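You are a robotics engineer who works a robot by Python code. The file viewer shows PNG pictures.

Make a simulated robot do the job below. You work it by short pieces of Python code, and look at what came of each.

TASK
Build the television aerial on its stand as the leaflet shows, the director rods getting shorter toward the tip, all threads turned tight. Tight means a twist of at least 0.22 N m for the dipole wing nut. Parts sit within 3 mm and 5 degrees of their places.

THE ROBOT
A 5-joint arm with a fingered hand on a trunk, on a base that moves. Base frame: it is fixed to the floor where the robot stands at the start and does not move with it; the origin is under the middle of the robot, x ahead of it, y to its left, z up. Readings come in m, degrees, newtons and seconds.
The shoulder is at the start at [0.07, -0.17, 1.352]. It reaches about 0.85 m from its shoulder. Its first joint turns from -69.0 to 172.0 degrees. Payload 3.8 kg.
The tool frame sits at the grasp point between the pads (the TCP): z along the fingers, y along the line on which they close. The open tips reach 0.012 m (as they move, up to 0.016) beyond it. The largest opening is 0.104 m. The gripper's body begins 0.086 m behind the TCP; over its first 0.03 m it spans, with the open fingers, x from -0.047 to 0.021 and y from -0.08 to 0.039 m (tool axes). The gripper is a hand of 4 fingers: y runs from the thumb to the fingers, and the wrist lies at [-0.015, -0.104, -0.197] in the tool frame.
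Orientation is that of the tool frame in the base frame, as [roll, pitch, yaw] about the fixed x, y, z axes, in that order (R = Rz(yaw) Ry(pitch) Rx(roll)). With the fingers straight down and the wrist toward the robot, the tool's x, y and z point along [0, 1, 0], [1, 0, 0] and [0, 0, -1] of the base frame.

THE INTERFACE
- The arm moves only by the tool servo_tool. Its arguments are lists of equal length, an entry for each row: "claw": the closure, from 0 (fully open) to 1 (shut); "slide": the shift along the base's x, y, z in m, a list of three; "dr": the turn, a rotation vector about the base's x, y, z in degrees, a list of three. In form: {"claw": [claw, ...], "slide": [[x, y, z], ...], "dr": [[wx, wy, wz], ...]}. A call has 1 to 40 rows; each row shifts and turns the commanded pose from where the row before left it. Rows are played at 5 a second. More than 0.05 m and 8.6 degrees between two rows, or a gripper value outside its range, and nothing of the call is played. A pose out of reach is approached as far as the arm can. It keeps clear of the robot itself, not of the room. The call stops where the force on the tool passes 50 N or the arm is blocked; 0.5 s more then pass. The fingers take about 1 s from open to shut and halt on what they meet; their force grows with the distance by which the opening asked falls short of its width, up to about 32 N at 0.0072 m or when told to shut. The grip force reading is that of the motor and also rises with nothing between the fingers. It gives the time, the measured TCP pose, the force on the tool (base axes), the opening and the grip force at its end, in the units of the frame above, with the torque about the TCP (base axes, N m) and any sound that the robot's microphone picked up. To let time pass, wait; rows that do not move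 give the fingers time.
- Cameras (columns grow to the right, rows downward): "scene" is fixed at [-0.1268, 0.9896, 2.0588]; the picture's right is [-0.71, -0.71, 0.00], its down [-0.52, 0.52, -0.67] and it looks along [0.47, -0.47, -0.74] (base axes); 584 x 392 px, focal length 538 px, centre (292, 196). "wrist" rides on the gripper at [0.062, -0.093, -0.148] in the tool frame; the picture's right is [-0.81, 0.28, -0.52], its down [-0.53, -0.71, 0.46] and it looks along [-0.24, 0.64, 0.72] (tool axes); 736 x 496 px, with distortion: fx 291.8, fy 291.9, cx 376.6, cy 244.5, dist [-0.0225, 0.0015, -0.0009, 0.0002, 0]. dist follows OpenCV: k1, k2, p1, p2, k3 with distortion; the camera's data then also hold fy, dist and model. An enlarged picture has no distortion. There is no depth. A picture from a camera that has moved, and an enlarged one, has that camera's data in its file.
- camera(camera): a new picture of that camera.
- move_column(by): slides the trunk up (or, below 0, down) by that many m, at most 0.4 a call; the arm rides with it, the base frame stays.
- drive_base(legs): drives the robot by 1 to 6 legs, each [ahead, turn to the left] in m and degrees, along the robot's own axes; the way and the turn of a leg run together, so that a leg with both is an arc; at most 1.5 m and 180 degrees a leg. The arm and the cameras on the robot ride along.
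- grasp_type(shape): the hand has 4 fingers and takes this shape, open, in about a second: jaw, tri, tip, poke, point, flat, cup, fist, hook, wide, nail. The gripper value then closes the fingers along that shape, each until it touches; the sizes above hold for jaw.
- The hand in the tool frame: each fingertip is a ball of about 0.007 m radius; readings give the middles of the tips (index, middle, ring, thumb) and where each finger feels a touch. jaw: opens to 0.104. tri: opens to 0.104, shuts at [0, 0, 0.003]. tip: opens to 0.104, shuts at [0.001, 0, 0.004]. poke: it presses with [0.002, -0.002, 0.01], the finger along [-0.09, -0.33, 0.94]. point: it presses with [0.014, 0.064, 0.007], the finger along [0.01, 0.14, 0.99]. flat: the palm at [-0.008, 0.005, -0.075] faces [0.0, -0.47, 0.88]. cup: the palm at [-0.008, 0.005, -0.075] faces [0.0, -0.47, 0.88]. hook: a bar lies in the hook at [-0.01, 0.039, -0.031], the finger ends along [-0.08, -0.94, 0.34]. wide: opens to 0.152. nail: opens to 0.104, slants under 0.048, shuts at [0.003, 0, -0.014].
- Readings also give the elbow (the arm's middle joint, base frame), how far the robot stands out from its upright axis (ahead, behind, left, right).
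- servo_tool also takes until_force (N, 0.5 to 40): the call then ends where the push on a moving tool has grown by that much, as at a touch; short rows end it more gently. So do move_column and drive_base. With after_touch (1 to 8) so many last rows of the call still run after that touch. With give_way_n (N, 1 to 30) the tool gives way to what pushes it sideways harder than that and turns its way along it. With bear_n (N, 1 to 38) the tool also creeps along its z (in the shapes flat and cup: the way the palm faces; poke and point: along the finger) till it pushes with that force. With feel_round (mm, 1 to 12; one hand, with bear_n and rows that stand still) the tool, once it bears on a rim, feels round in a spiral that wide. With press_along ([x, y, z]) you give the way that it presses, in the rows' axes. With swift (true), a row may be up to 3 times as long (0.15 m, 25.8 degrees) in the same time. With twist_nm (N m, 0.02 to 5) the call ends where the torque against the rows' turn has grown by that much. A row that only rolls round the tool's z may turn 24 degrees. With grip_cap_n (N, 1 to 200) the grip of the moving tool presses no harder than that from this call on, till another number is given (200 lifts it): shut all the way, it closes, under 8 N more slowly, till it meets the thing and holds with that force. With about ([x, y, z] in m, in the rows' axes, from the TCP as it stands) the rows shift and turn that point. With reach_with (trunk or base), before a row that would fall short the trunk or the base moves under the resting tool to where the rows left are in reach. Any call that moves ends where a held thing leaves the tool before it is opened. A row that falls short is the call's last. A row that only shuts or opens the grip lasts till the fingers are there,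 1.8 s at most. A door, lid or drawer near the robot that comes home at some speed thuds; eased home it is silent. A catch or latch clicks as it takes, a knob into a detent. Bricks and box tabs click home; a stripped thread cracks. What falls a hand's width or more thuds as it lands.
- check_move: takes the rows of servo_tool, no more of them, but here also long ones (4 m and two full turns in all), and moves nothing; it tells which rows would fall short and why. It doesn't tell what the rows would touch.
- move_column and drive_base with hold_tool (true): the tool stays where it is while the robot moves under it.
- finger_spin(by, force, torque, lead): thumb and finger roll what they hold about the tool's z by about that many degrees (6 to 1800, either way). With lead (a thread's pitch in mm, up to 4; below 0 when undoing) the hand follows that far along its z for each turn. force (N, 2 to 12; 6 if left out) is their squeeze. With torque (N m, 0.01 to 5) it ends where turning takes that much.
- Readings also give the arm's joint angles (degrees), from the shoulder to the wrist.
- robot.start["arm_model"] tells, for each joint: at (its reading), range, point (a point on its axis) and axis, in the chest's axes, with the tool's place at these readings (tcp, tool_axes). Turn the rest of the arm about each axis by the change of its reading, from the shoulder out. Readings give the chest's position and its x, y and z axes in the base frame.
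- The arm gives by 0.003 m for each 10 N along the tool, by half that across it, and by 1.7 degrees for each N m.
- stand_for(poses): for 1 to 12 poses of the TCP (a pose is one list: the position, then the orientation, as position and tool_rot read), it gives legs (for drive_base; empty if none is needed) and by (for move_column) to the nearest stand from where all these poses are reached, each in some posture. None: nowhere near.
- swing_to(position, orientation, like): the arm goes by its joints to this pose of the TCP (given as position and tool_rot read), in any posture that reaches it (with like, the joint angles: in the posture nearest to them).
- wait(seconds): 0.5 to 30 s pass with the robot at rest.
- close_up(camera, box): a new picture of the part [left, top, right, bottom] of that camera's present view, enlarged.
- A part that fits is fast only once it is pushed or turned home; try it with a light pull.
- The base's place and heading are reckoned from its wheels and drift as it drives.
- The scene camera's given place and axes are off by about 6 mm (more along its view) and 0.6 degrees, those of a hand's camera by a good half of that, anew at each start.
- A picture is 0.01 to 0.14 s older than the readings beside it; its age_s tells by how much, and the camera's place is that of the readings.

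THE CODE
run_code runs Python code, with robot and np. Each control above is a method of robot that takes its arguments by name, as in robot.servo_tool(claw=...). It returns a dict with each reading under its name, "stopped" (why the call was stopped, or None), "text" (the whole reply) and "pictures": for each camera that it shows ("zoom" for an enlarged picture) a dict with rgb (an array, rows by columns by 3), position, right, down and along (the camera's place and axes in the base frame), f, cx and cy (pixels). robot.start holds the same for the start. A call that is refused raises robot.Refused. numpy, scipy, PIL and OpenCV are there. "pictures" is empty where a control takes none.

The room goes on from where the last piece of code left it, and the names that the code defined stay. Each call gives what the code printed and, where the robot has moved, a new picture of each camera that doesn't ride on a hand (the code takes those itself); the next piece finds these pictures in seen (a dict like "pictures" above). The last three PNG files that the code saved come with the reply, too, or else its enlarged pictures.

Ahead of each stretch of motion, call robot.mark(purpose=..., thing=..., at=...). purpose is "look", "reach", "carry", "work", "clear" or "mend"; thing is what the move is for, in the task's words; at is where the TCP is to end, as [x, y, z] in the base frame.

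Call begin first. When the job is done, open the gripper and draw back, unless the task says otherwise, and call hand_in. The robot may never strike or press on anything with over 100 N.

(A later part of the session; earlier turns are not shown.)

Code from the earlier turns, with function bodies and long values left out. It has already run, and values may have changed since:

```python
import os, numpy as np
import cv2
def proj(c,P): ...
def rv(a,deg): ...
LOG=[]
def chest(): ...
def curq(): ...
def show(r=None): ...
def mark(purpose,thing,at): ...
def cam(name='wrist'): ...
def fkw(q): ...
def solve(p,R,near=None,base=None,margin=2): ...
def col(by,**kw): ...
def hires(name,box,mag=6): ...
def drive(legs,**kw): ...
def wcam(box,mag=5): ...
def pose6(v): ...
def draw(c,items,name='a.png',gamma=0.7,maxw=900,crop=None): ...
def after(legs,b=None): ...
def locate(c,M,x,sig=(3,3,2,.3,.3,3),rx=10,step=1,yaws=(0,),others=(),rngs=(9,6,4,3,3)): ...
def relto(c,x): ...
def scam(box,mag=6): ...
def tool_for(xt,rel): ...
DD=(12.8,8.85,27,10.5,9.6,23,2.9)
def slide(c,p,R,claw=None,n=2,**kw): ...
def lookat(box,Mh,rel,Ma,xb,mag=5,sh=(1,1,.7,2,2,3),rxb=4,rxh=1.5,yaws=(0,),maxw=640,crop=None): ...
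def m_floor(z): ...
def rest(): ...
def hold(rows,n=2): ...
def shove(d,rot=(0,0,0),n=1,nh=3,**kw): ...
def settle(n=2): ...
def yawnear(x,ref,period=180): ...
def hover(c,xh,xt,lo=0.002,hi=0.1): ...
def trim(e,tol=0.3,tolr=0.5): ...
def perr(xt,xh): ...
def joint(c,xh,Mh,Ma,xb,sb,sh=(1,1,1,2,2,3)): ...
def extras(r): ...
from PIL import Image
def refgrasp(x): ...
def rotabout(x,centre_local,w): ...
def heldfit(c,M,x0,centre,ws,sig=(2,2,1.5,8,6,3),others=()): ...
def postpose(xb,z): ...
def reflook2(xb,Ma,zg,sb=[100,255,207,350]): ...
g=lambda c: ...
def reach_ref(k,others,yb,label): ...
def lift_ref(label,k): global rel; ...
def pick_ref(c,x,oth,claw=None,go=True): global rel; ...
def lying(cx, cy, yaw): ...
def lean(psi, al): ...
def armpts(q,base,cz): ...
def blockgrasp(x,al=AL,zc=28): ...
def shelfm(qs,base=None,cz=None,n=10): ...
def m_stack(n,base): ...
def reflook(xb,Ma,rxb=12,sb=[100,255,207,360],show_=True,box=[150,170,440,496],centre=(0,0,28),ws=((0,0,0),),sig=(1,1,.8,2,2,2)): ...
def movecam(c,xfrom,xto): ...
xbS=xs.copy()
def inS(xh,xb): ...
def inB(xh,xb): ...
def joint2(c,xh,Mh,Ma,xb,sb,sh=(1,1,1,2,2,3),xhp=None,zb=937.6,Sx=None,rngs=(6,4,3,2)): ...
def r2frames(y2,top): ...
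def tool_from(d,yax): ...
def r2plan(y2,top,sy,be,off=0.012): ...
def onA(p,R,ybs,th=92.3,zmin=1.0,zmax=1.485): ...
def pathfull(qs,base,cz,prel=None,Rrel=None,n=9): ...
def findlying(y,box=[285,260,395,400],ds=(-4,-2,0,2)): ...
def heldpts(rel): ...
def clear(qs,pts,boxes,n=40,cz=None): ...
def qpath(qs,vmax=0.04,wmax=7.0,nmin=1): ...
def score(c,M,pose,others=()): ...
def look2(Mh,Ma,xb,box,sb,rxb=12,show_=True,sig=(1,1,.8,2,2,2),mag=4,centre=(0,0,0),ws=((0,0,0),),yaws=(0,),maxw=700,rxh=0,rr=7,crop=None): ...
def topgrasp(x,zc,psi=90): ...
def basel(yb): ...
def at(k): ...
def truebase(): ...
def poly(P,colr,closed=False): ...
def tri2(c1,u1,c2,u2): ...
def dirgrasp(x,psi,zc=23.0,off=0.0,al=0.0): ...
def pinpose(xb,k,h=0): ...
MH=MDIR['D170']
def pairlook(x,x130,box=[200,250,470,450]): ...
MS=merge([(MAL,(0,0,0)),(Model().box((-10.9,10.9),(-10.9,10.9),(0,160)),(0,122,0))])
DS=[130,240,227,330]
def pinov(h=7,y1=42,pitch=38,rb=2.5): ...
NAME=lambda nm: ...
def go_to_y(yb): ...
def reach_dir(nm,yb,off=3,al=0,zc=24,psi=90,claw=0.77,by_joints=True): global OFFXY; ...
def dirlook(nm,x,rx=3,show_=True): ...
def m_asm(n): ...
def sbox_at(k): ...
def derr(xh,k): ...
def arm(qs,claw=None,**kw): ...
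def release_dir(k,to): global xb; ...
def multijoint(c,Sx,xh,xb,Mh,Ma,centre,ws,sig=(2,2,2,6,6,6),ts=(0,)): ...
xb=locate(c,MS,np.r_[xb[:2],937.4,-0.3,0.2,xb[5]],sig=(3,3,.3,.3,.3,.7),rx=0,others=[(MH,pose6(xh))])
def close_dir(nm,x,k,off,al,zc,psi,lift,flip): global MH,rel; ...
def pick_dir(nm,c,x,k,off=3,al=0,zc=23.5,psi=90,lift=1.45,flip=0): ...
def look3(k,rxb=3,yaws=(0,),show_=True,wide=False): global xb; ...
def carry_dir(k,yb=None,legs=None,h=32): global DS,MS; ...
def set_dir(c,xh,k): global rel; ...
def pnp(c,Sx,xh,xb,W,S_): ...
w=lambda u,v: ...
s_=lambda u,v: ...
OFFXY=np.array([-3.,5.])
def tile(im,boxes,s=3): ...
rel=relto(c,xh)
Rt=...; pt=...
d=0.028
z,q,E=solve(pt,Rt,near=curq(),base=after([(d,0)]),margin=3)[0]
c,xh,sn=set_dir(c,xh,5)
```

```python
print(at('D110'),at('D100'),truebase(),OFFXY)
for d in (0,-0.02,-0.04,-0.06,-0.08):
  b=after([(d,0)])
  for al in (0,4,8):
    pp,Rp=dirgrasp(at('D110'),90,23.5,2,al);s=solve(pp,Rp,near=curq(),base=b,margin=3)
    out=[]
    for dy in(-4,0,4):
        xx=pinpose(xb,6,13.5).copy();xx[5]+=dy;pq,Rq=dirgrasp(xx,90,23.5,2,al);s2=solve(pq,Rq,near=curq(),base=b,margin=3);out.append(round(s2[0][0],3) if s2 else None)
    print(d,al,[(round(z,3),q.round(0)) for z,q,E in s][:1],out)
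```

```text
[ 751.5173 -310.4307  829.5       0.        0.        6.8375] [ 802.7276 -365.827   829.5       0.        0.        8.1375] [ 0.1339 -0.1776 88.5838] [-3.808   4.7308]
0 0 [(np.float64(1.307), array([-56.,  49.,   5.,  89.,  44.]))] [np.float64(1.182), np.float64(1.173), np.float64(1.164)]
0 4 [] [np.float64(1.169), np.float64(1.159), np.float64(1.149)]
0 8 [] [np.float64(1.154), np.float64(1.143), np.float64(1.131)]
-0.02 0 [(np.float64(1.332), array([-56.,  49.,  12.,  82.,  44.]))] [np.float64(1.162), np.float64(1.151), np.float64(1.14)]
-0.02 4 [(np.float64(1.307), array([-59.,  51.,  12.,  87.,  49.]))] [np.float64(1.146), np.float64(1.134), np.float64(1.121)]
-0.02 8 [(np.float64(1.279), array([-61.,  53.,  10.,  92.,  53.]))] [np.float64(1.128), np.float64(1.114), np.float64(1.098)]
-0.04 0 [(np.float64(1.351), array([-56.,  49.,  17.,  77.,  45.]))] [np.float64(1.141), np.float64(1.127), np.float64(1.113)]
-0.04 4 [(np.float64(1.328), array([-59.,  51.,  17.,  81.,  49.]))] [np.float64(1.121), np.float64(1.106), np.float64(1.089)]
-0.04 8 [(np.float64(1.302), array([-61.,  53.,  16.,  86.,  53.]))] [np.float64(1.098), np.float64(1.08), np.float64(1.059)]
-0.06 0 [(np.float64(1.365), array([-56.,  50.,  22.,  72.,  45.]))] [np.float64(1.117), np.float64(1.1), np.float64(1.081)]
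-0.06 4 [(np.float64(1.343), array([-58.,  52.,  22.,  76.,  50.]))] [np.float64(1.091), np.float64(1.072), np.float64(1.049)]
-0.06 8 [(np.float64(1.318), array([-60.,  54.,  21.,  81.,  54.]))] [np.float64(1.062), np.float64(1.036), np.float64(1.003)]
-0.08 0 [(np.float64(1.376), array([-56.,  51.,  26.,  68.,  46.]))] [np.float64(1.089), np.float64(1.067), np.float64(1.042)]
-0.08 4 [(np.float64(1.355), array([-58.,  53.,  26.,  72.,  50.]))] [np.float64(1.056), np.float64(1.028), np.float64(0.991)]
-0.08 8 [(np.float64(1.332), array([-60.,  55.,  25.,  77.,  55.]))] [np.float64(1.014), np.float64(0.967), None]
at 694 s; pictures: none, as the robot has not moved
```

```python
for d in (-0.04,-0.06,-0.08,-0.10):
  for t in (0,-5,-10,-15,-20):
    b=after([(d,0),(0,t)]);o=[]
    for al in (-8,-4,0,4):
        pp,Rp=dirgrasp(at('D100'),90,23.5,2,al);s=solve(pp,Rp,near=curq(),base=b,margin=3)
        pq,Rq=dirgrasp(pinpose(xb,7,13.5),90,23.5,2,al);pq[2]+=(937.6-10+13.5-829.5)/1000
        s2=solve(pq,Rq,near=curq(),base=b,margin=3)
        o.append((al,(round(s[0][0],3),list(s[0][1].round(0).astype(int))) if s and s[0][1][4]>0 else None, round(s2[0][0],2) if s2 else None))
    print(d,t,str(o).replace('np.int64','').replace('np.float64',''))
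```

```text
-0.04 0 [(-8, None, (1.3)), (-4, None, (1.29)), (0, None, (1.28)), (4, None, (1.27))]
-0.04 -5 [(-8, None, (1.27)), (-4, None, (1.25)), (0, None, (1.23)), (4, None, (1.21))]
-0.04 -10 [(-8, ((1.295), [(-55), (59), (13), (81), (40)]), (1.22)), (-4, ((1.267), [(-57), (61), (12), (86), (45)]), (1.19)), (0, ((1.233), [(-59), (63), (8), (93), (49)]), (1.17)), (4, None, (1.13))]
-0.04 -15 [(-8, ((1.309), [(-56), (63), (25), (73), (40)]), None), (-4, ((1.285), [(-59), (65), (23), (78), (45)]), None), (0, ((1.259), [(-60), (67), (21), (83), (49)]), None), (4, ((1.227), [(-62), (70), (17), (90), (53)]), None)]
-0.04 -20 [(-8, ((1.311), [(-58), (68), (34), (67), (41)]), None), (-4, ((1.29), [(-59), (70), (32), (72), (46)]), None), (0, ((1.267), [(-61), (72), (29), (77), (50)]), None), (4, ((1.24), [(-63), (75), (26), (83), (54)]), None)]
-0.06 0 [(-8, None, (1.29)), (-4, None, (1.28)), (0, None, (1.26)), (4, None, (1.24))]
-0.06 -5 [(-8, ((1.291), [(-53), (55), (5), (86), (41)]), (1.25)), (-4, None, (1.23)), (0, None, (1.21)), (4, None, (1.18))]
-0.06 -10 [(-8, ((1.315), [(-55), (59), (19), (76), (41)]), (1.19)), (-4, ((1.291), [(-57), (61), (18), (80), (45)]), (1.16)), (0, ((1.263), [(-59), (63), (16), (85), (49)]), (1.13)), (4, ((1.228), [(-61), (66), (12), (93), (54)]), (1.06))]
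-0.06 -15 [(-8, ((1.323), [(-56), (63), (29), (68), (41)]), None), (-4, ((1.301), [(-58), (66), (28), (73), (45)]), None), (0, ((1.277), [(-60), (68), (26), (78), (50)]), None), (4, ((1.249), [(-62), (70), (23), (84), (54)]), None)]
-0.06 -20 [(-8, ((1.321), [(-57), (68), (38), (63), (42)]), None), (-4, ((1.301), [(-59), (71), (36), (68), (46)]), None), (0, ((1.28), [(-61), (73), (34), (73), (50)]), None), (4, ((1.255), [(-62), (75), (31), (79), (55)]), None)]
-0.08 0 [(-8, None, (1.27)), (-4, None, (1.25)), (0, None, (1.24)), (4, None, (1.21))]
-0.08 -5 [(-8, ((1.316), [(-53), (55), (12), (79), (41)]), (1.23)), (-4, ((1.291), [(-55), (57), (11), (83), (46)]), (1.2)), (0, ((1.261), [(-58), (60), (9), (89), (50)]), (1.18)), (4, None, (1.14))]
-0.08 -10 [(-8, ((1.331), [(-55), (59), (24), (71), (41)]), None), (-4, ((1.308), [(-57), (61), (23), (75), (45)]), (1.13)), (0, ((1.283), [(-59), (64), (21), (80), (50)]), None), (4, ((1.254), [(-61), (66), (18), (86), (54)]), None)]
-0.08 -15 [(-8, ((1.333), [(-56), (64), (33), (64), (42)]), None), (-4, ((1.313), [(-58), (66), (32), (69), (46)]), None), (0, ((1.29), [(-60), (69), (30), (74), (50)]), None), (4, ((1.265), [(-62), (71), (28), (79), (54)]), None)]
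-0.08 -20 [(-8, ((1.328), [(-57), (69), (41), (59), (43)]), None), (-4, ((1.31), [(-59), (72), (40), (64), (47)]), None), (0, ((1.289), [(-61), (74), (38), (69), (51)]), None), (4, ((1.267), [(-62), (76), (35), (74), (55)]), None)]
-0.1 0 [(-8, None, (1.25)), (-4, None, (1.23)), (0, None, (1.21)), (4, None, (1.18))]
-0.1 -5 [(-8, ((1.335), [(-53), (55), (17), (74), (41)]), (1.2)), (-4, ((1.312), [(-55), (58), (17), (78), (46)]), (1.17)), (0, ((1.285), [(-58), (60), (15), (83), (50)]), (1.14)), (4, ((1.253), [(-60), (62), (12), (89), (55)]), (1.08))]
-0.1 -10 [(-8, ((1.343), [(-55), (60), (28), (66), (42)]), None), (-4, ((1.321), [(-57), (62), (28), (70), (46)]), None), (0, ((1.298), [(-59), (64), (26), (75), (50)]), None), (4, ((1.272), [(-61), (67), (23), (81), (55)]), None)]
-0.1 -15 [(-8, ((1.341), [(-56), (65), (37), (60), (42)]), None), (-4, ((1.322), [(-58), (67), (36), (65), (47)]), None), (0, ((1.301), [(-60), (69), (34), (70), (51)]), None), (4, ((1.277), [(-61), (72), (32), (75), (55)]), None)]
-0.1 -20 [(-8, ((1.334), [(-57), (70), (45), (56), (44)]), None), (-4, ((1.316), [(-59), (73), (43), (60), (48)]), None), (0, ((1.297), [(-60), (75), (41), (65), (52)]), None), (4, ((1.275), [(-62), (77), (39), (71), (56)]), None)]
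at 694 s; pictures: none, as the robot has not moved
```

```python
release_dir(5,1.42)
c,x=reach_dir('D110',-0.218,off=2,zc=23.5)
```

```text
['mean force: [-0.31, -1.09, 1.52]', 'ft_torque: [0.01, 0.04, 0.02]', 'touch: [[-0.0007, 0.0277, -0.0032], -, -, -]', "joints allow a turn about the tool's z of: [0.0, 0.0]"]
pick 1.365 [-56.  49.  21.  73.  45.]
t705.2 tcp [ 0.7512 -0.3098  0.9151] psi 97.00 z-axis [ 0.005   0.0024 -1.    ] q [-55.7  49.4  21.6  72.6  44.9] base [ 0.137 -0.226 91.3  ] chestz 1.4253 F [ 1.2  0.3 -0.3] gap 0.023 grip 0.2 model err [ 0.9  1.3 -0. ] STOP: None
fit [ 751.14 -318.16  829.38   -0.06    0.03    6.79] sd [0.1  0.14 0.27 0.19 0.18 0.21] n 220 inl 0.86 med 0.67px
off map [-0.4 -7.7 -0. ]
at 705 s; pictures: scene, a.png
```

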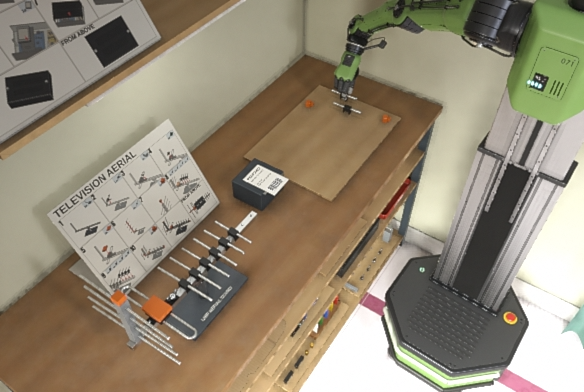

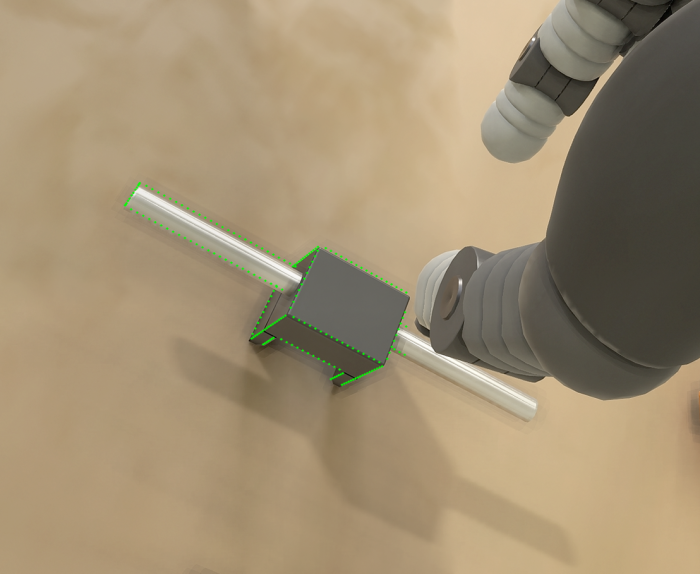

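```python
cw=cam('wrist');Image.fromarray(cw['rgb']).save('w.png')
for n in('plugA','plugB'): print(n,at(n),proj(cw,at(n)[:3]/1000))
```

```text
plugA [ 875.7185 -268.2411  829.5       0.        0.      113.2375] [304.2375 540.089 ]
plugB [ 616.6502 -366.4288  829.5       0.        0.      119.5375] [-365.8552  370.3188]
at 705 s; pictures: w.png
```

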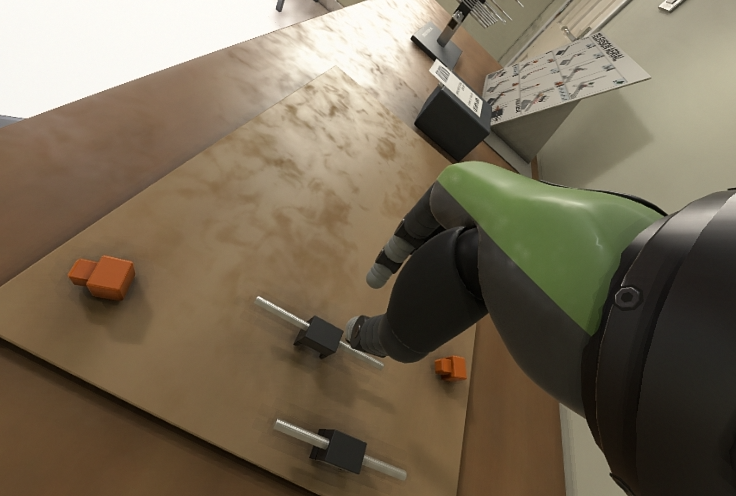

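```python
cB1=wcam([50,235,155,320],6);cA1=wcam([420,340,485,395],6)
Image.fromarray((255*(cB1['rgb']/255.)**0.7).astype(np.uint8)).save('a.png');Image.fromarray((255*(cA1['rgb']/255.)**0.7).astype(np.uint8)).save('b.png')
print(cB1['rgb'].shape,cA1['rgb'].shape)
```

```text
(517, 665, 3) (337, 395, 3)
at 705 s; pictures: a.png, b.png
```

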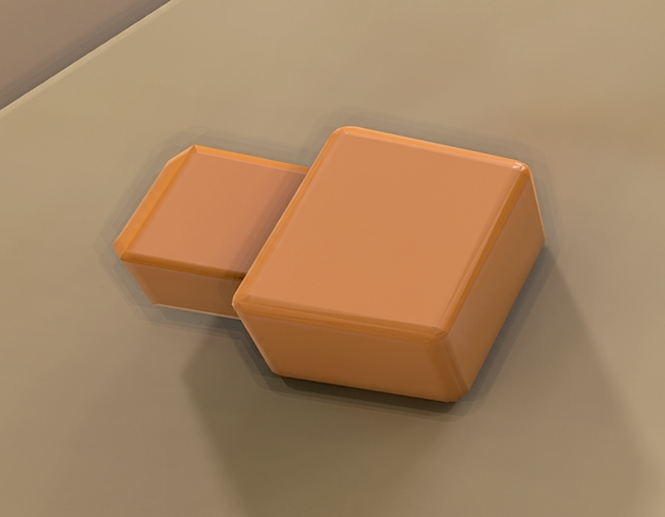

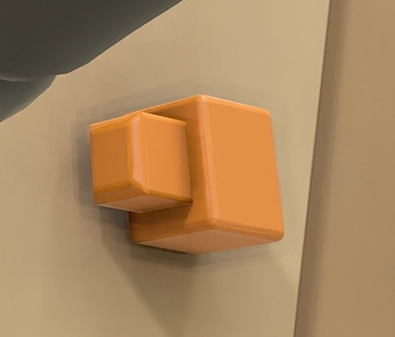

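```python
c,xh=pick_dir('D110',c,x,6,off=2,al=0,lift=1.43)
```

```text
goto d [ -1.1  -8.3 -59.2] rot [-0.14  0.14  0.04] dz 4.4 pre 0.0 resid 0.00 q [-56.  49.  20.  74.  45.] every row is in reach
to go [ 0.7 -2.5 12.1] clearance [5.6 2.1]
to go [-0.4  1.  13.7]
fit [ 749.72 -319.44  829.45    0.03    0.03    7.41] sd [0.12 0.33 0.45 0.19 0.16 0.24] n 152 inl 0.90 med 0.43px
left [ 0.   0.7 -1. ]
['mean force: [0.02, -0.12, -0.04]', 'ft_torque: [0.0, -0.04, -0.02]', 'touch: [[0.0002, 0.0096, 0.0037], -, -, [0.0002, -0.0085, 0.0031]]', "joints allow a turn about the tool's z of: [0.0, 0.0]"]
t711.7 tcp [ 0.7524 -0.3218  0.9258] psi 97.00 z-axis [ 0.0004 -0.0035 -1.    ] q [-56.1  49.   20.   74.2  44.4] base [ 0.137 -0.226 91.3  ] chestz 1.4316 F [0.3 0.5 0.4] gap 0.0124 grip 9.9 model err [-2.1  0.9  0.5] STOP: None
held [ 749.37 -320.94  899.59    1.09    0.45    8.85] [0.13 0.33 0.39 0.65 0.29 0.32] n 137 inl 0.85 med 0.38px
guess [ 749.5 -319.9  900.2   -0.2    0.     7.6]
at 712 s; pictures: scene, c.png
```

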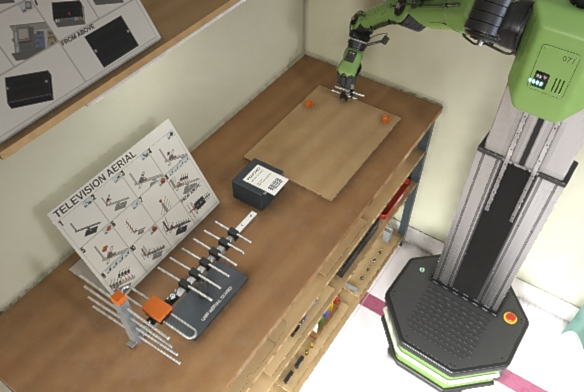

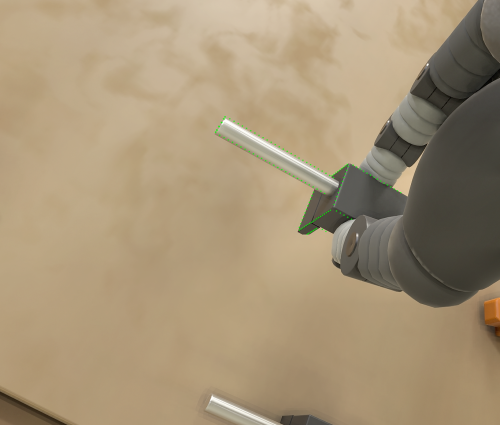

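```python
c,xh=carry_dir(6)
```

```text
place 1.244 [-54. 128.  70.  20. 127.]
clearance 0.042 0.067
t718.4 tcp [0.6436 0.3574 0.9872] psi 91.89 z-axis [ 0.0074 -0.0137 -0.9999] q [-53.9 128.3  70.   19.9 127.7] base [ 0.137 -0.226 91.3  ] chestz 1.2464 F [-0.2  0.4 -0.4] gap 0.013 grip 9.9 model err [-0.1 -0.6 -1.2] STOP: None
xb [623.9 628.3 937.1   0.1   0.2   3.8] vs guess [-0.  -0.3 -0.4 -2.   0.4 -3. ] scores 85 147 err [ 1.36 -0.98 32.44 -2.12  0.2  -3.1 ]
at 718 s; pictures: scene, a.png, b.png
```

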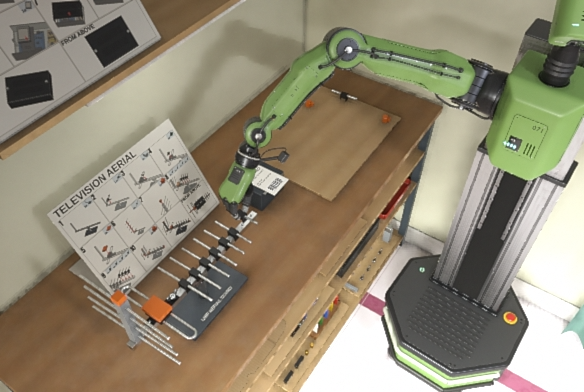

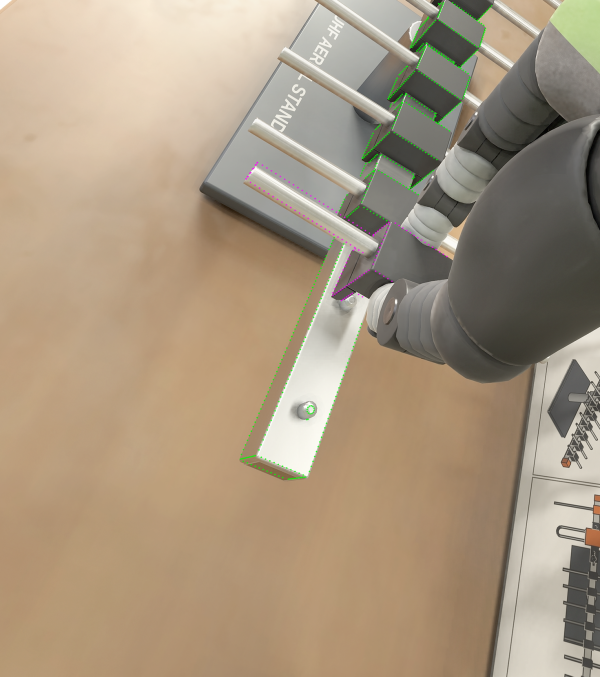

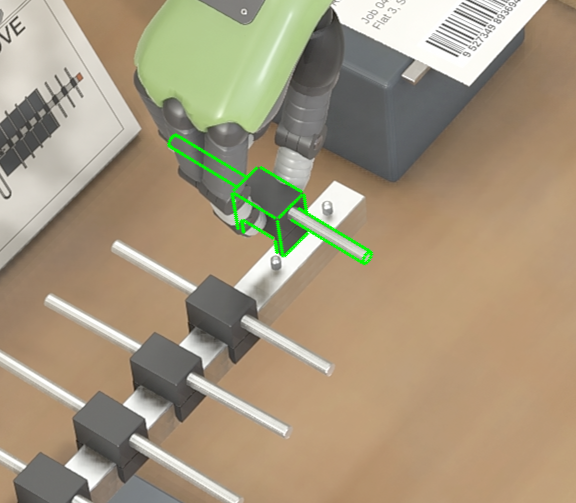

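```python
im=Image.fromarray((255*(c['rgb']/255.)**0.7).astype(np.uint8));print(im.size);s=im.size[0]/600
bx=[tuple(int(v*s) for v in b) for b in [(235,150,285,200),(320,210,420,320),(230,430,320,500)]];print(bx)
tile(im,bx,2).save('a.png')
P_,R_=pose6(xh)
for p in [(-55,0,23),(-12.5,8.85,28),(-12.5,-8.85,28),(-12.5,-8.85,0),(-12.5,-8.85,10)]:
    print(p,proj(c,P_+R_@np.array(p)/1000).round(1))
cT1=c;xbT1=xb.copy()
```

```text
(1471, 1659)
[(576, 367, 698, 490), (784, 514, 1029, 784), (563, 1054, 784, 1225)]
(-55, 0, 23) [616.8 418.1]
(-12.5, 8.85, 28) [964.8 538.2]
(-12.5, -8.85, 28) [916.1 656.1]
(-12.5, -8.85, 0) [812.8 728.6]
(-12.5, -8.85, 10) [847.1 704.6]
at 718 s; pictures: a.png
```

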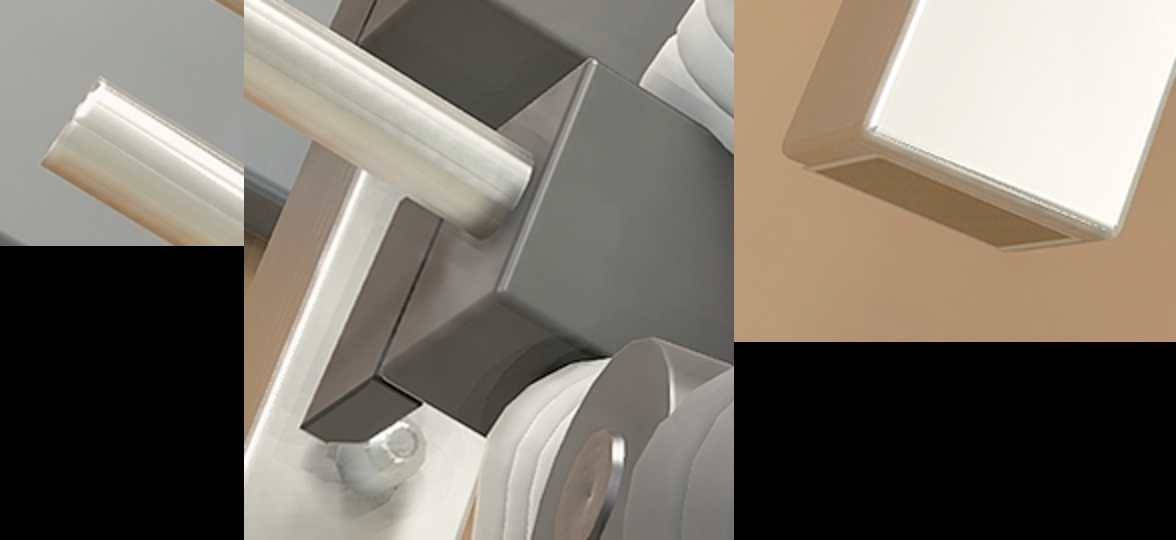

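```python
Sx=scam(DS)
Ps,Rs=inS(xh,xb);S_=[(p,proj(Sx,Ps+Rs@np.array(p)/1000)) for p in[(-55,0,23),(-12.5,8.85,28),(12.5,-8.85,28),(-12.5,8.85,0)]]
W=[((-55,0,23),(612,428)),((-12.5,8.85,28),(957.5,542)),((-12.5,-8.85,28),(911,661)),((-12.5,-8.85,0),(812.5,728)),((-12.5,-8.85,10),(852,703))]
x2=pnp(c,Sx,xh,xb,W,S_);print(x2-xh,derr(x2,6).round(2))
x3,xb3,_=joint2(c,x2,MH,MS,xb,DS,sh=(.5,.5,.5,1,1,1),xhp=x2,Sx=Sx,rngs=(2,2));print(derr(x3,6).round(2),score(c,MH,pose6(x3),[(MS,pose6(xb))]),score(Sx,MH,inS(x3,xb),[(MS,pose6(xbS))]))
draw(c,[(MH,pose6(x3),())],crop=(520,330,1150,800));draw(Sx,[(MH,inS(x3,xb),())],name='b.png')
```

```text
res [-0.9 -0.6  2.8 -1.1  0.8  0.1  1.5  0.1 -3.3  2.   1.2  0.5  0.8  0.1 -0.1  0.8 -1.2  1.1]
[ 0.2961  0.7756 -0.4287  1.8731 -0.7239  0.815 ] [ 1.55 -0.57 32.02 -0.25 -0.52 -2.28]
joint [623.88 628.31 936.96   0.03   0.17   3.81 643.45 358.48 958.12  -0.27  -0.24   1.5 ] sd [0.1  0.22 0.21 0.56 0.23 0.21] n 1160 inl 0.90 med 0.49px
[ 1.47 -0.45 32.   -0.32 -0.44 -2.32] 88.92017800536127 140.51231976219654
at 718 s; pictures: a.png, b.png
```

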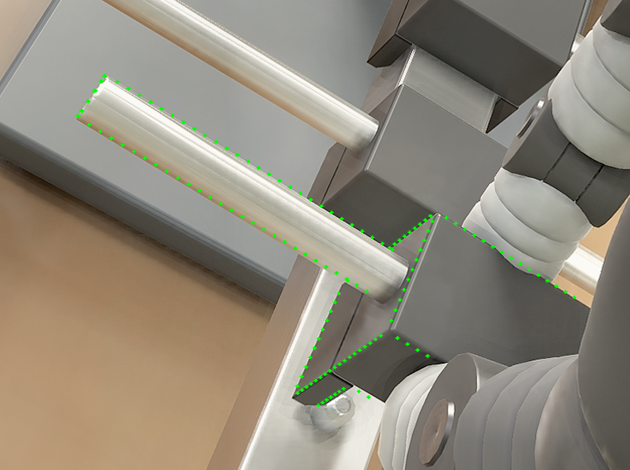

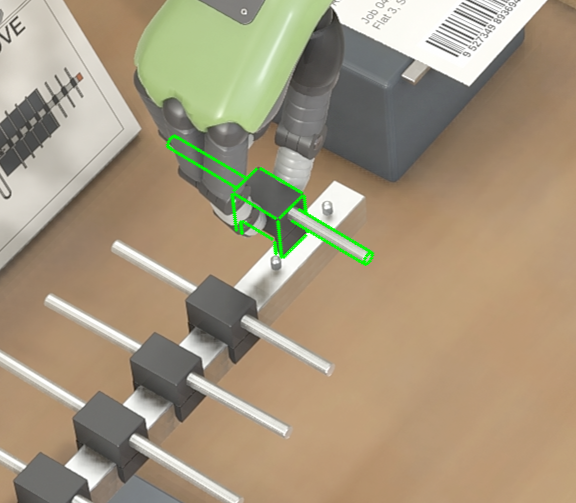

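```python
c,xh,sn=set_dir(c,x3,6);print(sn)
```

```text
goto d [ -1.5   0.4 -18.3] rot [0.31 0.27 2.32] dz 11.5 pre 0.0 resid 0.00 q [-52. 128.  70.  22. 126.] every row is in reach
xb [623.9 628.2 937.7   0.    0.3   3.7] vs guess [-0.1 -0.2  0.2 -0.1  0.6 -0.3] scores 78 126 err [ 0.82 -0.7  13.46  0.03  0.29 -0.2 ]
t722.5 tcp [0.6448 0.359  0.9565] psi 94.20 z-axis [ 0.0019 -0.0016 -1.    ] q [-51.9 127.8  69.1  22.8 125.5] base [ 0.137 -0.226 91.3  ] chestz 1.2000 F [-0.5  0.3  0. ] gap 0.0134 grip 10.6 model err [ 0.   0.7 -0.1] STOP: the force on the tool changed by as much as was asked; the commanded pose is now the measured one
['ft_torque: [-0.01, -0.01, -0.03]', 'touch: [[0.001, 0.0089, 0.004], -, -, [0.0014, -0.0091, 0.0037]]']
went 0.0119
xb [623.6 627.2 937.6  -0.    0.2   3.7] vs guess [-1.1 -0.2  4.5  0.7  3.1  0.1] scores 83 131 err [ 1.59  1.78  4.83  1.18  3.37 -0.07]
False
at 722 s; pictures: scene, a.png, b.png
```

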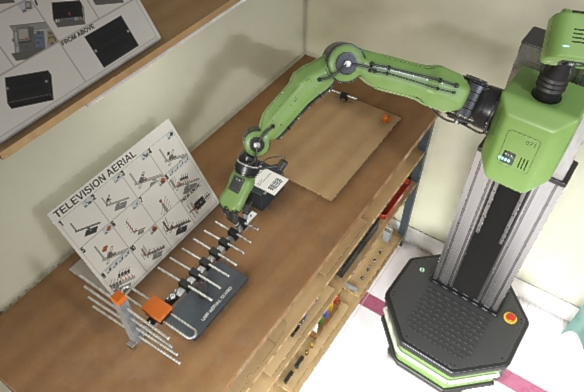

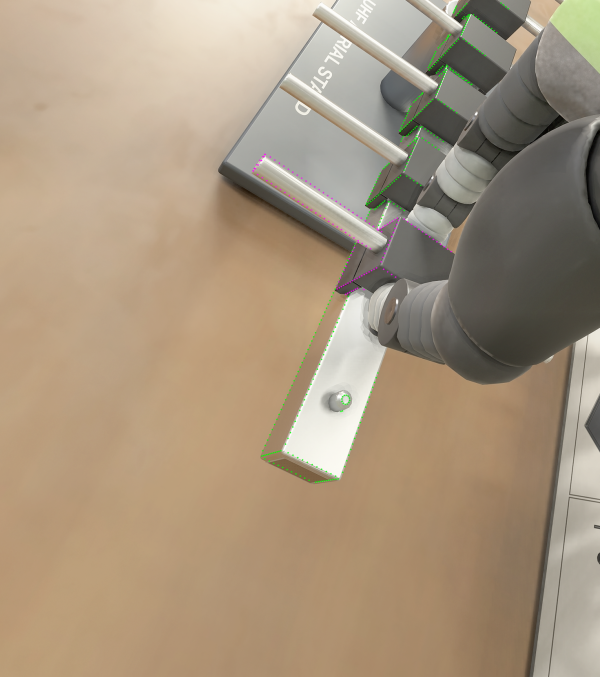

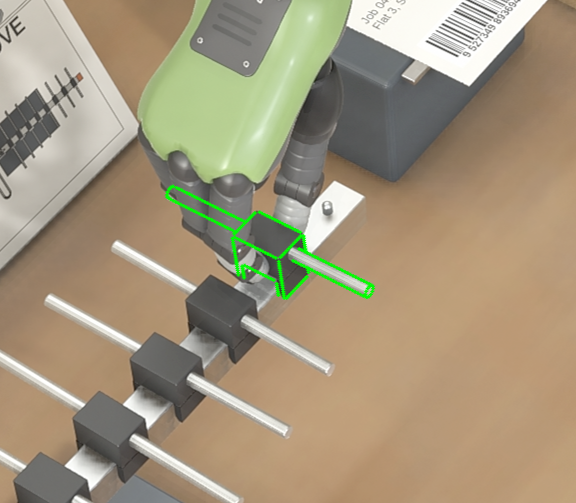

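```python
im=Image.fromarray((255*(c['rgb']/255.)**0.7).astype(np.uint8));s=im.size[0]/600
bx=[tuple(int(v*s) for v in b) for b in [(240,140,290,190),(320,195,440,330)]];print(bx)
tile(im,bx,3).save('a.png')
P_,R_=pose6(xh)
for p in [(-55,0,23),(-12.5,8.85,28),(-12.5,-8.85,28),(-12.5,-8.85,0),(-12.5,-8.85,10)]:
    print(p,proj(c,P_+R_@np.array(p)/1000).round(1))
Sx=scam(DS);print(DS)
S2=hires('scene',[DS[0]+22,DS[1]+18,DS[2]-18,DS[3]-14],6);Image.fromarray((255*(S2['rgb']/255.)**0.6).astype(np.uint8)).resize((S2['rgb'].shape[1]*3,S2['rgb'].shape[0]*3),Image.BICUBIC).save('b.png')
print(LOG[-1]['text'])
```

```text
[(588, 343, 710, 465), (784, 478, 1078, 809)]
(-55, 0, 23) [634.9 398.2]
(-12.5, 8.85, 28) [986.5 528.6]
(-12.5, -8.85, 28) [936.1 651.7]
(-12.5, -8.85, 0) [822.7 712.1]
(-12.5, -8.85, 10) [860.3 692.1]
[np.float64(196.29593697848185), np.float64(180.95757507015912), np.float64(292.29593697848185), np.float64(264.9575750701591)]
Traceback (most recent call last):
  File "code284", line 9, in <module>
    print(LOG[-1]['text'])
          ~~~~~~~^^^^^^^^
KeyError: 'text'
at 722 s; pictures: a.png, b.png
```

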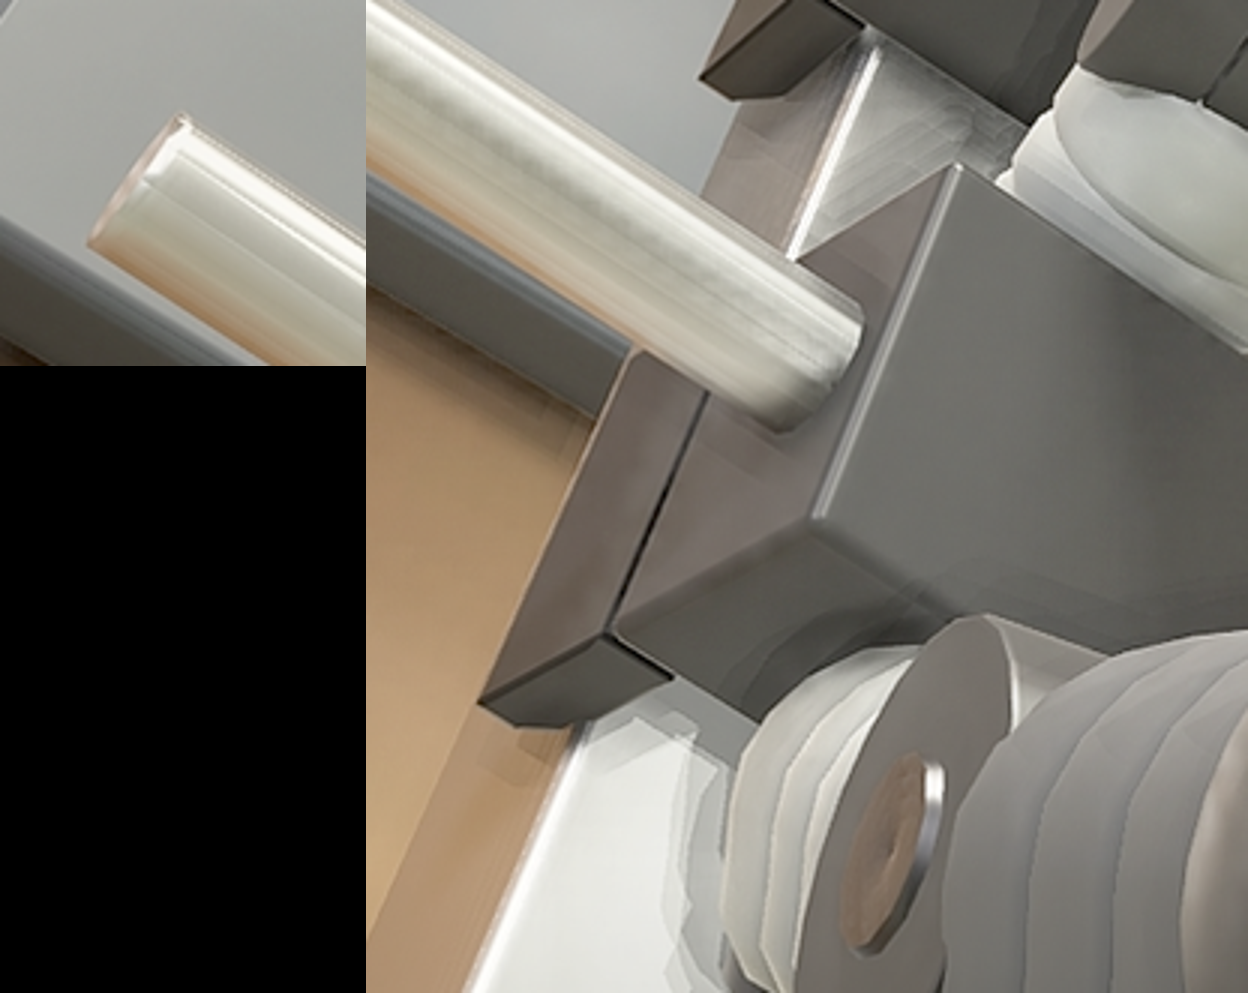

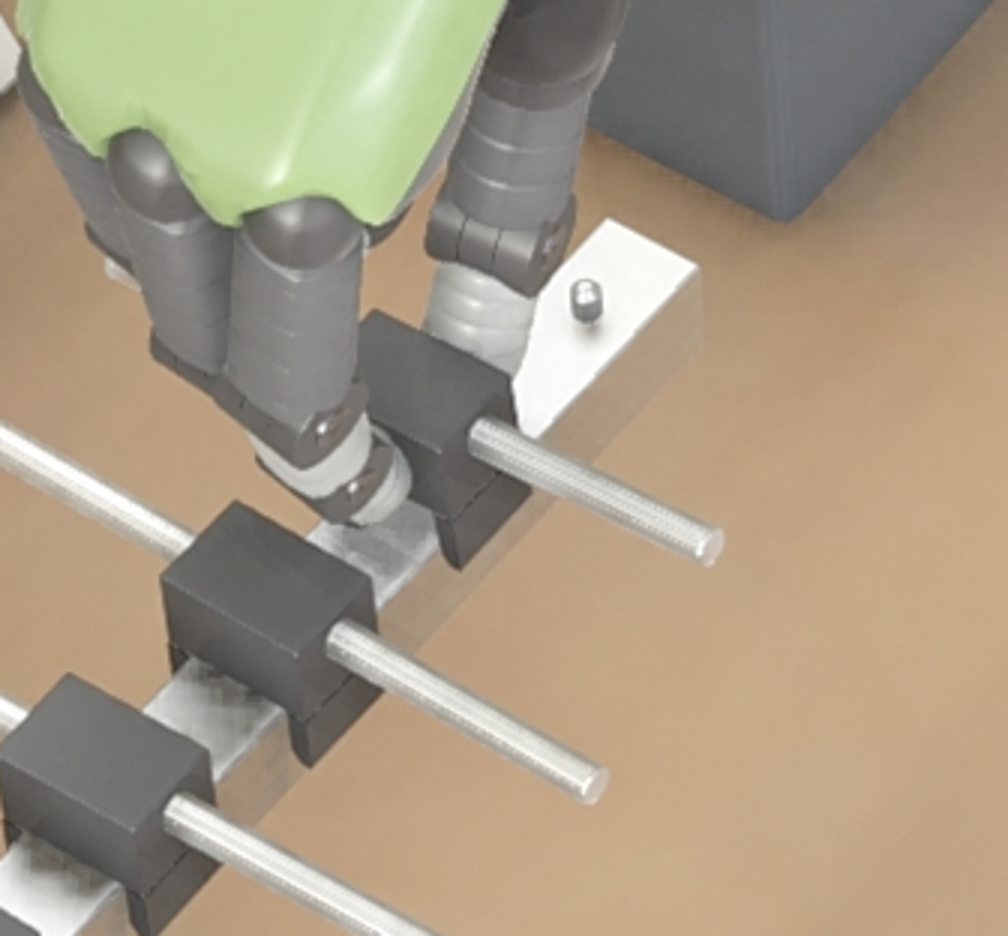

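```python
S2=scam([DS[0]+22,DS[1]+18,DS[2]-18,DS[3]-14]);print(S2['rgb'].shape)
f=lambda u:(np.array(u)+.5)/3-.5
W=[((-55,0,23),(633,403)),((-12.5,8.85,28),(980.3,531.3)),((-12.5,-8.85,28),(932.7,651.3)),((-12.5,-8.85,0),(821.3,712.3)),((-12.5,-8.85,10),(864.7,690)),((-12.5,8.85,0),(873,593.7))]
S_=[((-55,0,23),f((711,547))),((-12.5,8.85,28),f((441,450))),((-12.5,-8.85,28),f((512,374))),((12.5,-8.85,28),f((374,310))),((-12.5,8.85,0),f((461,570)))]
x2=pnp(c,S2,xh,xb,W,S_);print(derr(x2,6).round(2))
xn=pinpose(xb,5);Ps,Rs=inS(xn,xb)
for p,u in [((-60,0,23),(596,786)),((-12.5,8.85,28),(299,657)),((-12.5,-8.85,28),(374,574)),((12.5,-8.85,28),(236,500)),((12.5,8.85,28),(161,579)),((-12.5,8.85,0),(309,768))]: print((proj(S2,Ps+Rs@np.array(p)/1000)-f(u)).round(1))
P_,R_=pose6(xn);print(proj(c,P_+R_@np.array((-12.5,-8.85,0))/1000),(784+(699-366)/3,478+77/3))
Pb,Rb=pose6(xb);print('pin7',proj(S2,pose6(xbS)[0]+pose6(xbS)[1]@np.array([0,-308,6.5])/1000)*3)
x3,xb3,_=joint2(c,x2,MH,MS,xb,DS,sh=(.5,.5,.5,1,1,1),xhp=x2,Sx=Sx,rngs=(2,2));print(derr(x3,6).round(2))
draw(c,[(MS,pose6(xb),[(MH,pose6(x3))]),(MH,pose6(x3),())],crop=(560,300,1200,1250))
```

```text
(312, 336, 3)
res [-1.4 -0.4  2.6 -2.   1.3  1.1  0.6 -0.9 -3.5  1.2 -0.   1.5  1.2  0.3 -1.  -0.3 -0.4 -0.5 -0.  -0.9 -1.7  2.6]
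[1.44 2.12 4.57 1.84 3.45 0.8 ]
[ 3.  -3.6]
[ 0.  -3.7]
[ 0.2 -3. ]
[ 0.5 -3.7]
[ 0.1 -3.4]
[ 1.4 -1.2]
[896.8428 506.2478] (895.0, 503.6666666666667)
pin7 [586.6379 278.8928]
joint [623.59 627.17 937.64  -0.03   0.23   3.72 641.83 360.04 932.03   1.86   3.68   4.42] sd [0.1  0.21 0.2  0.51 0.21 0.2 ] n 863 inl 0.90 med 0.47px
[1.53 1.9  4.94 1.88 3.45 0.7 ]
at 722 s; pictures: a.png
```

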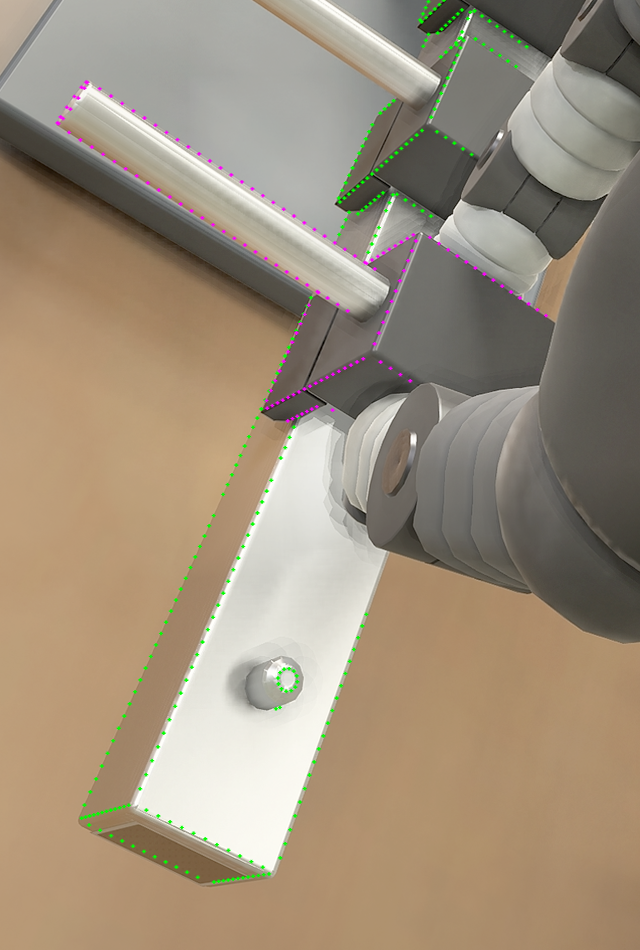

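```python
s0=robot.start['pictures']['scene']['rgb'];s1=robot.camera(camera='scene')['pictures']['scene']['rgb']
for nm,b in [('tip',(246,205,266,222)),('base front',(185,295,250,345)),('base left',(165,325,200,345))]:
    a0=cv2.cvtColor(s0[b[1]:b[3],b[0]:b[2]],cv2.COLOR_RGB2GRAY).astype(np.float32);a1=cv2.cvtColor(s1[b[1]:b[3],b[0]:b[2]],cv2.COLOR_RGB2GRAY).astype(np.float32)
    print(nm,cv2.phaseCorrelate(a0,a1))
o=np.hstack([s0[195:355,140:280],s1[195:355,140:280]]);Image.fromarray(o).resize((o.shape[1]*4,o.shape[0]*4),Image.BICUBIC).save('a.png')
```

```text
tip ((0.3118016119333138, -0.16346198722479777), 1.1775695317321353)
base front ((0.6786084052773163, 0.263836506096073), 0.40389842006895277)
base left ((0.321644184339263, 0.03259311836013623), 0.3808251294824812)
at 722 s; pictures: a.png
```

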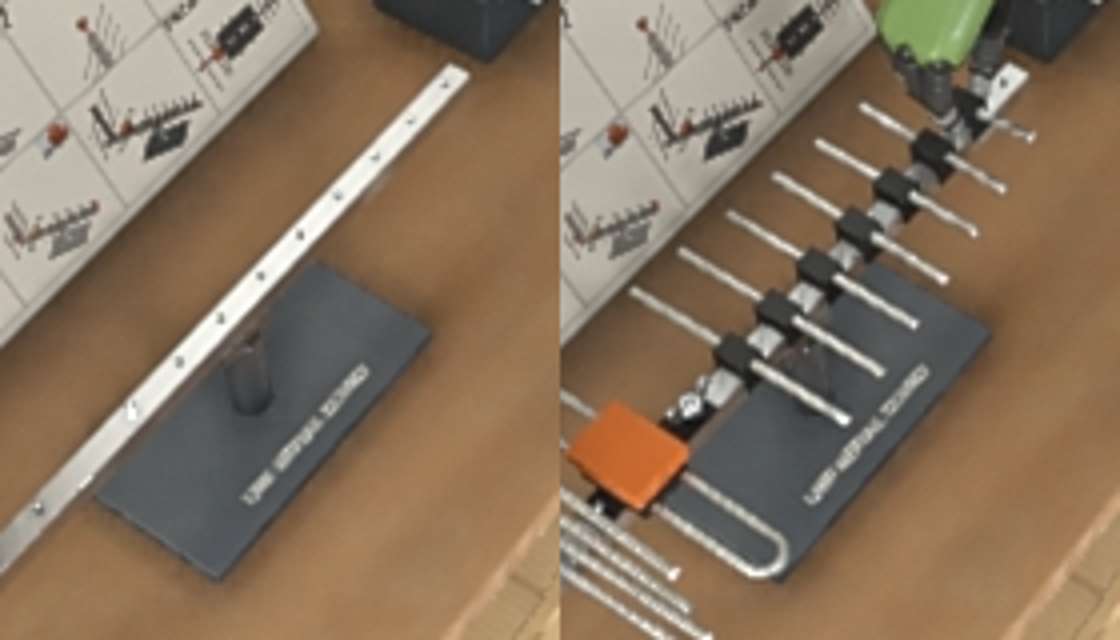

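```python
xbS_old=xbS.copy()
SL=scam([170,200,275,310]);print(SL['rgb'].shape)
xs2=locate(SL,MS,xbS,sig=(3,3,.2,.2,.2,.6),rx=3,step=.5,others=[(MH,inS(x3,xb))],rngs=(5,4,3,2))
print((xs2-xbS).round(2),score(SL,MS,pose6(xbS),[(MH,inS(x3,xb))]),score(SL,MS,pose6(xs2),[(MH,inS(x3,xb))]))
draw(SL,[(MS,pose6(xs2),[(MH,inS(x3,xb))])],maxw=1000)
Ps,Rs=pose6(pinpose(xs2,5))
for p,u in [((-60,0,23),(596,786)),((-12.5,8.85,28),(299,657)),((-12.5,-8.85,28),(374,574)),((12.5,-8.85,28),(236,500)),((12.5,8.85,28),(161,579)),((-12.5,8.85,0),(309,768))]: print((proj(S2,Ps+Rs@np.array(p)/1000)-f(u)).round(1))
print('pin7',proj(S2,pose6(xs2)[0]+pose6(xs2)[1]@np.array([0,-308,6.3])/1000)*3+1);print(DD)
```

```text
(660, 630, 3)
fit [660.68 594.35 937.97   0.08   0.02   1.03] sd [0.15 0.12 0.2  0.08 0.16 0.05] n 1435 inl 0.98 med 0.42px
[ 0.06  0.24 -0.05  0.12  0.    0.06] 982.8496111859426 1087.1378227565428
[ 2.  -3.3]
[-1. -3.]
[-0.8 -2.3]
[-0.5 -2.8]
[-0.9 -2.6]
[ 0.5 -0.5]
pin7 [584.8797 283.6486]
(12.8, 8.85, 27, 10.5, 9.6, 23, 2.9)
at 722 s; pictures: a.png
```

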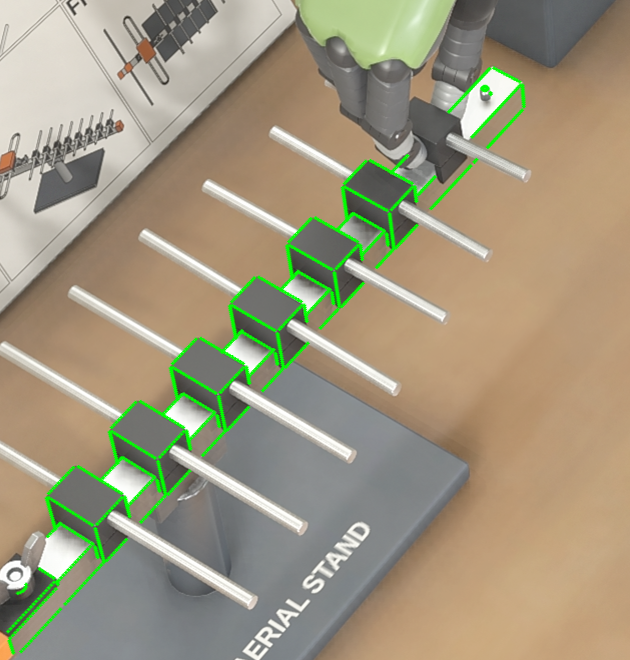

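```python
xbS[:]=xs2
W=[((-55,0,23),(633,403)),((-12.8,8.85,27),(980.3,531.3)),((-12.8,-8.85,27),(932.7,651.3)),((-12.8,-8.85,0),(821.3,712.3)),((-12.8,-8.85,10.5),(864.7,690)),((-12.8,8.85,0),(873,593.7))]
S_=[((-55,0,23),f((711,547))+[2,-2]),((-12.8,8.85,27),f((441,450))+[-.5,-1]),((-12.8,-8.85,27),f((512,374))+[-.5,-1]),((12.8,-8.85,27),f((374,310))+[-.5,-1]),((-12.8,8.85,0),f((461,570)))]
x2=pnp(c,S2,xh,xb,W,S_);print(derr(x2,6).round(2))
x3,xb3,_=joint2(c,x2,MH,MS,xb,DS,sh=(.5,.5,.5,1,1,1),xhp=x2,Sx=Sx,rngs=(2,2));print(derr(x3,6).round(2))
P_,R_=pose6(x3);Pb,Rb=pose6(xb)
for z_ in(0,10.5,19,27): print(z_,(Rb.T@(P_+R_@[0,0,z_/1000]-Pb)*1000-[0,-42-38*6,0]).round(2))
print('tcp',(Rb.T@(c['tool'][0]-Pb)*1000-[0,-270,0]).round(2))
```

```text
res [-0.8 -0.8  0.9 -1.8  0.4  1.8  0.9 -0.5 -1.3  0.4 -0.4  1.1 -0.6 -0.6  0.1  0.6  0.4  0.1 -0.5 -0.4 -0.8  0.9]
[1.39 1.52 5.95 1.35 3.66 1.2 ]
joint [623.63 627.12 937.56  -0.08   0.22   3.7  641.61 359.27 933.02   0.53   4.18   5.19] sd [0.1  0.19 0.21 0.48 0.24 0.21] n 837 inl 0.89 med 0.49px
[1.35 1.4  5.93 0.55 3.95 1.47]
0 [ 0.61  1.49 -4.75]
10.5 [1.34 1.4  5.73]
19 [ 1.93  1.34 14.21]
27 [ 2.48  1.28 22.19]
tcp [ 4.08  2.09 17.1 ]
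at 722 s; pictures: none, as the robot has not moved
```

```python
rel=relto(c,x3);mark('mend',NAME('D110'),tool_for(pinpose(xb,6),rel)[0])
r=shove(rv([0,0,1],xb[5])@np.array([-1.8,-1.4,0]),nh=2);show();extras(r)
c,xh=look3(6)
```

```text
t723.3 tcp [0.6425 0.3568 0.9557] psi 94.20 z-axis [ 0.0001 -0.0017 -1.    ] q [-51.9 127.4  70.1  21.9 125.1] base [ 0.137 -0.226 91.3  ] chestz 1.2048 F [-0.7  0.2  0.3] gap 0.0134 grip 9.9 model err [0.3 0.5 0.1] STOP: None
['mean force: [-0.14, 0.23, 0.32]', 'ft_torque: [0.0, 0.02, -0.01]', 'touch: [[0.0009, 0.0083, 0.0038], -, -, [0.0012, -0.0089, 0.0033]]', "joints allow a turn about the tool's z of: [0.0, 0.0]"]
xb [623.9 627.4 937.9  -0.3   0.2   3.8] vs guess [ 0.6 -0.5  0.1  0.  -2.2 -0.6] scores 98 114 err [-0.14 -1.76  6.28  0.8   1.8   0.88]
at 723 s; pictures: scene, a.png, b.png
```

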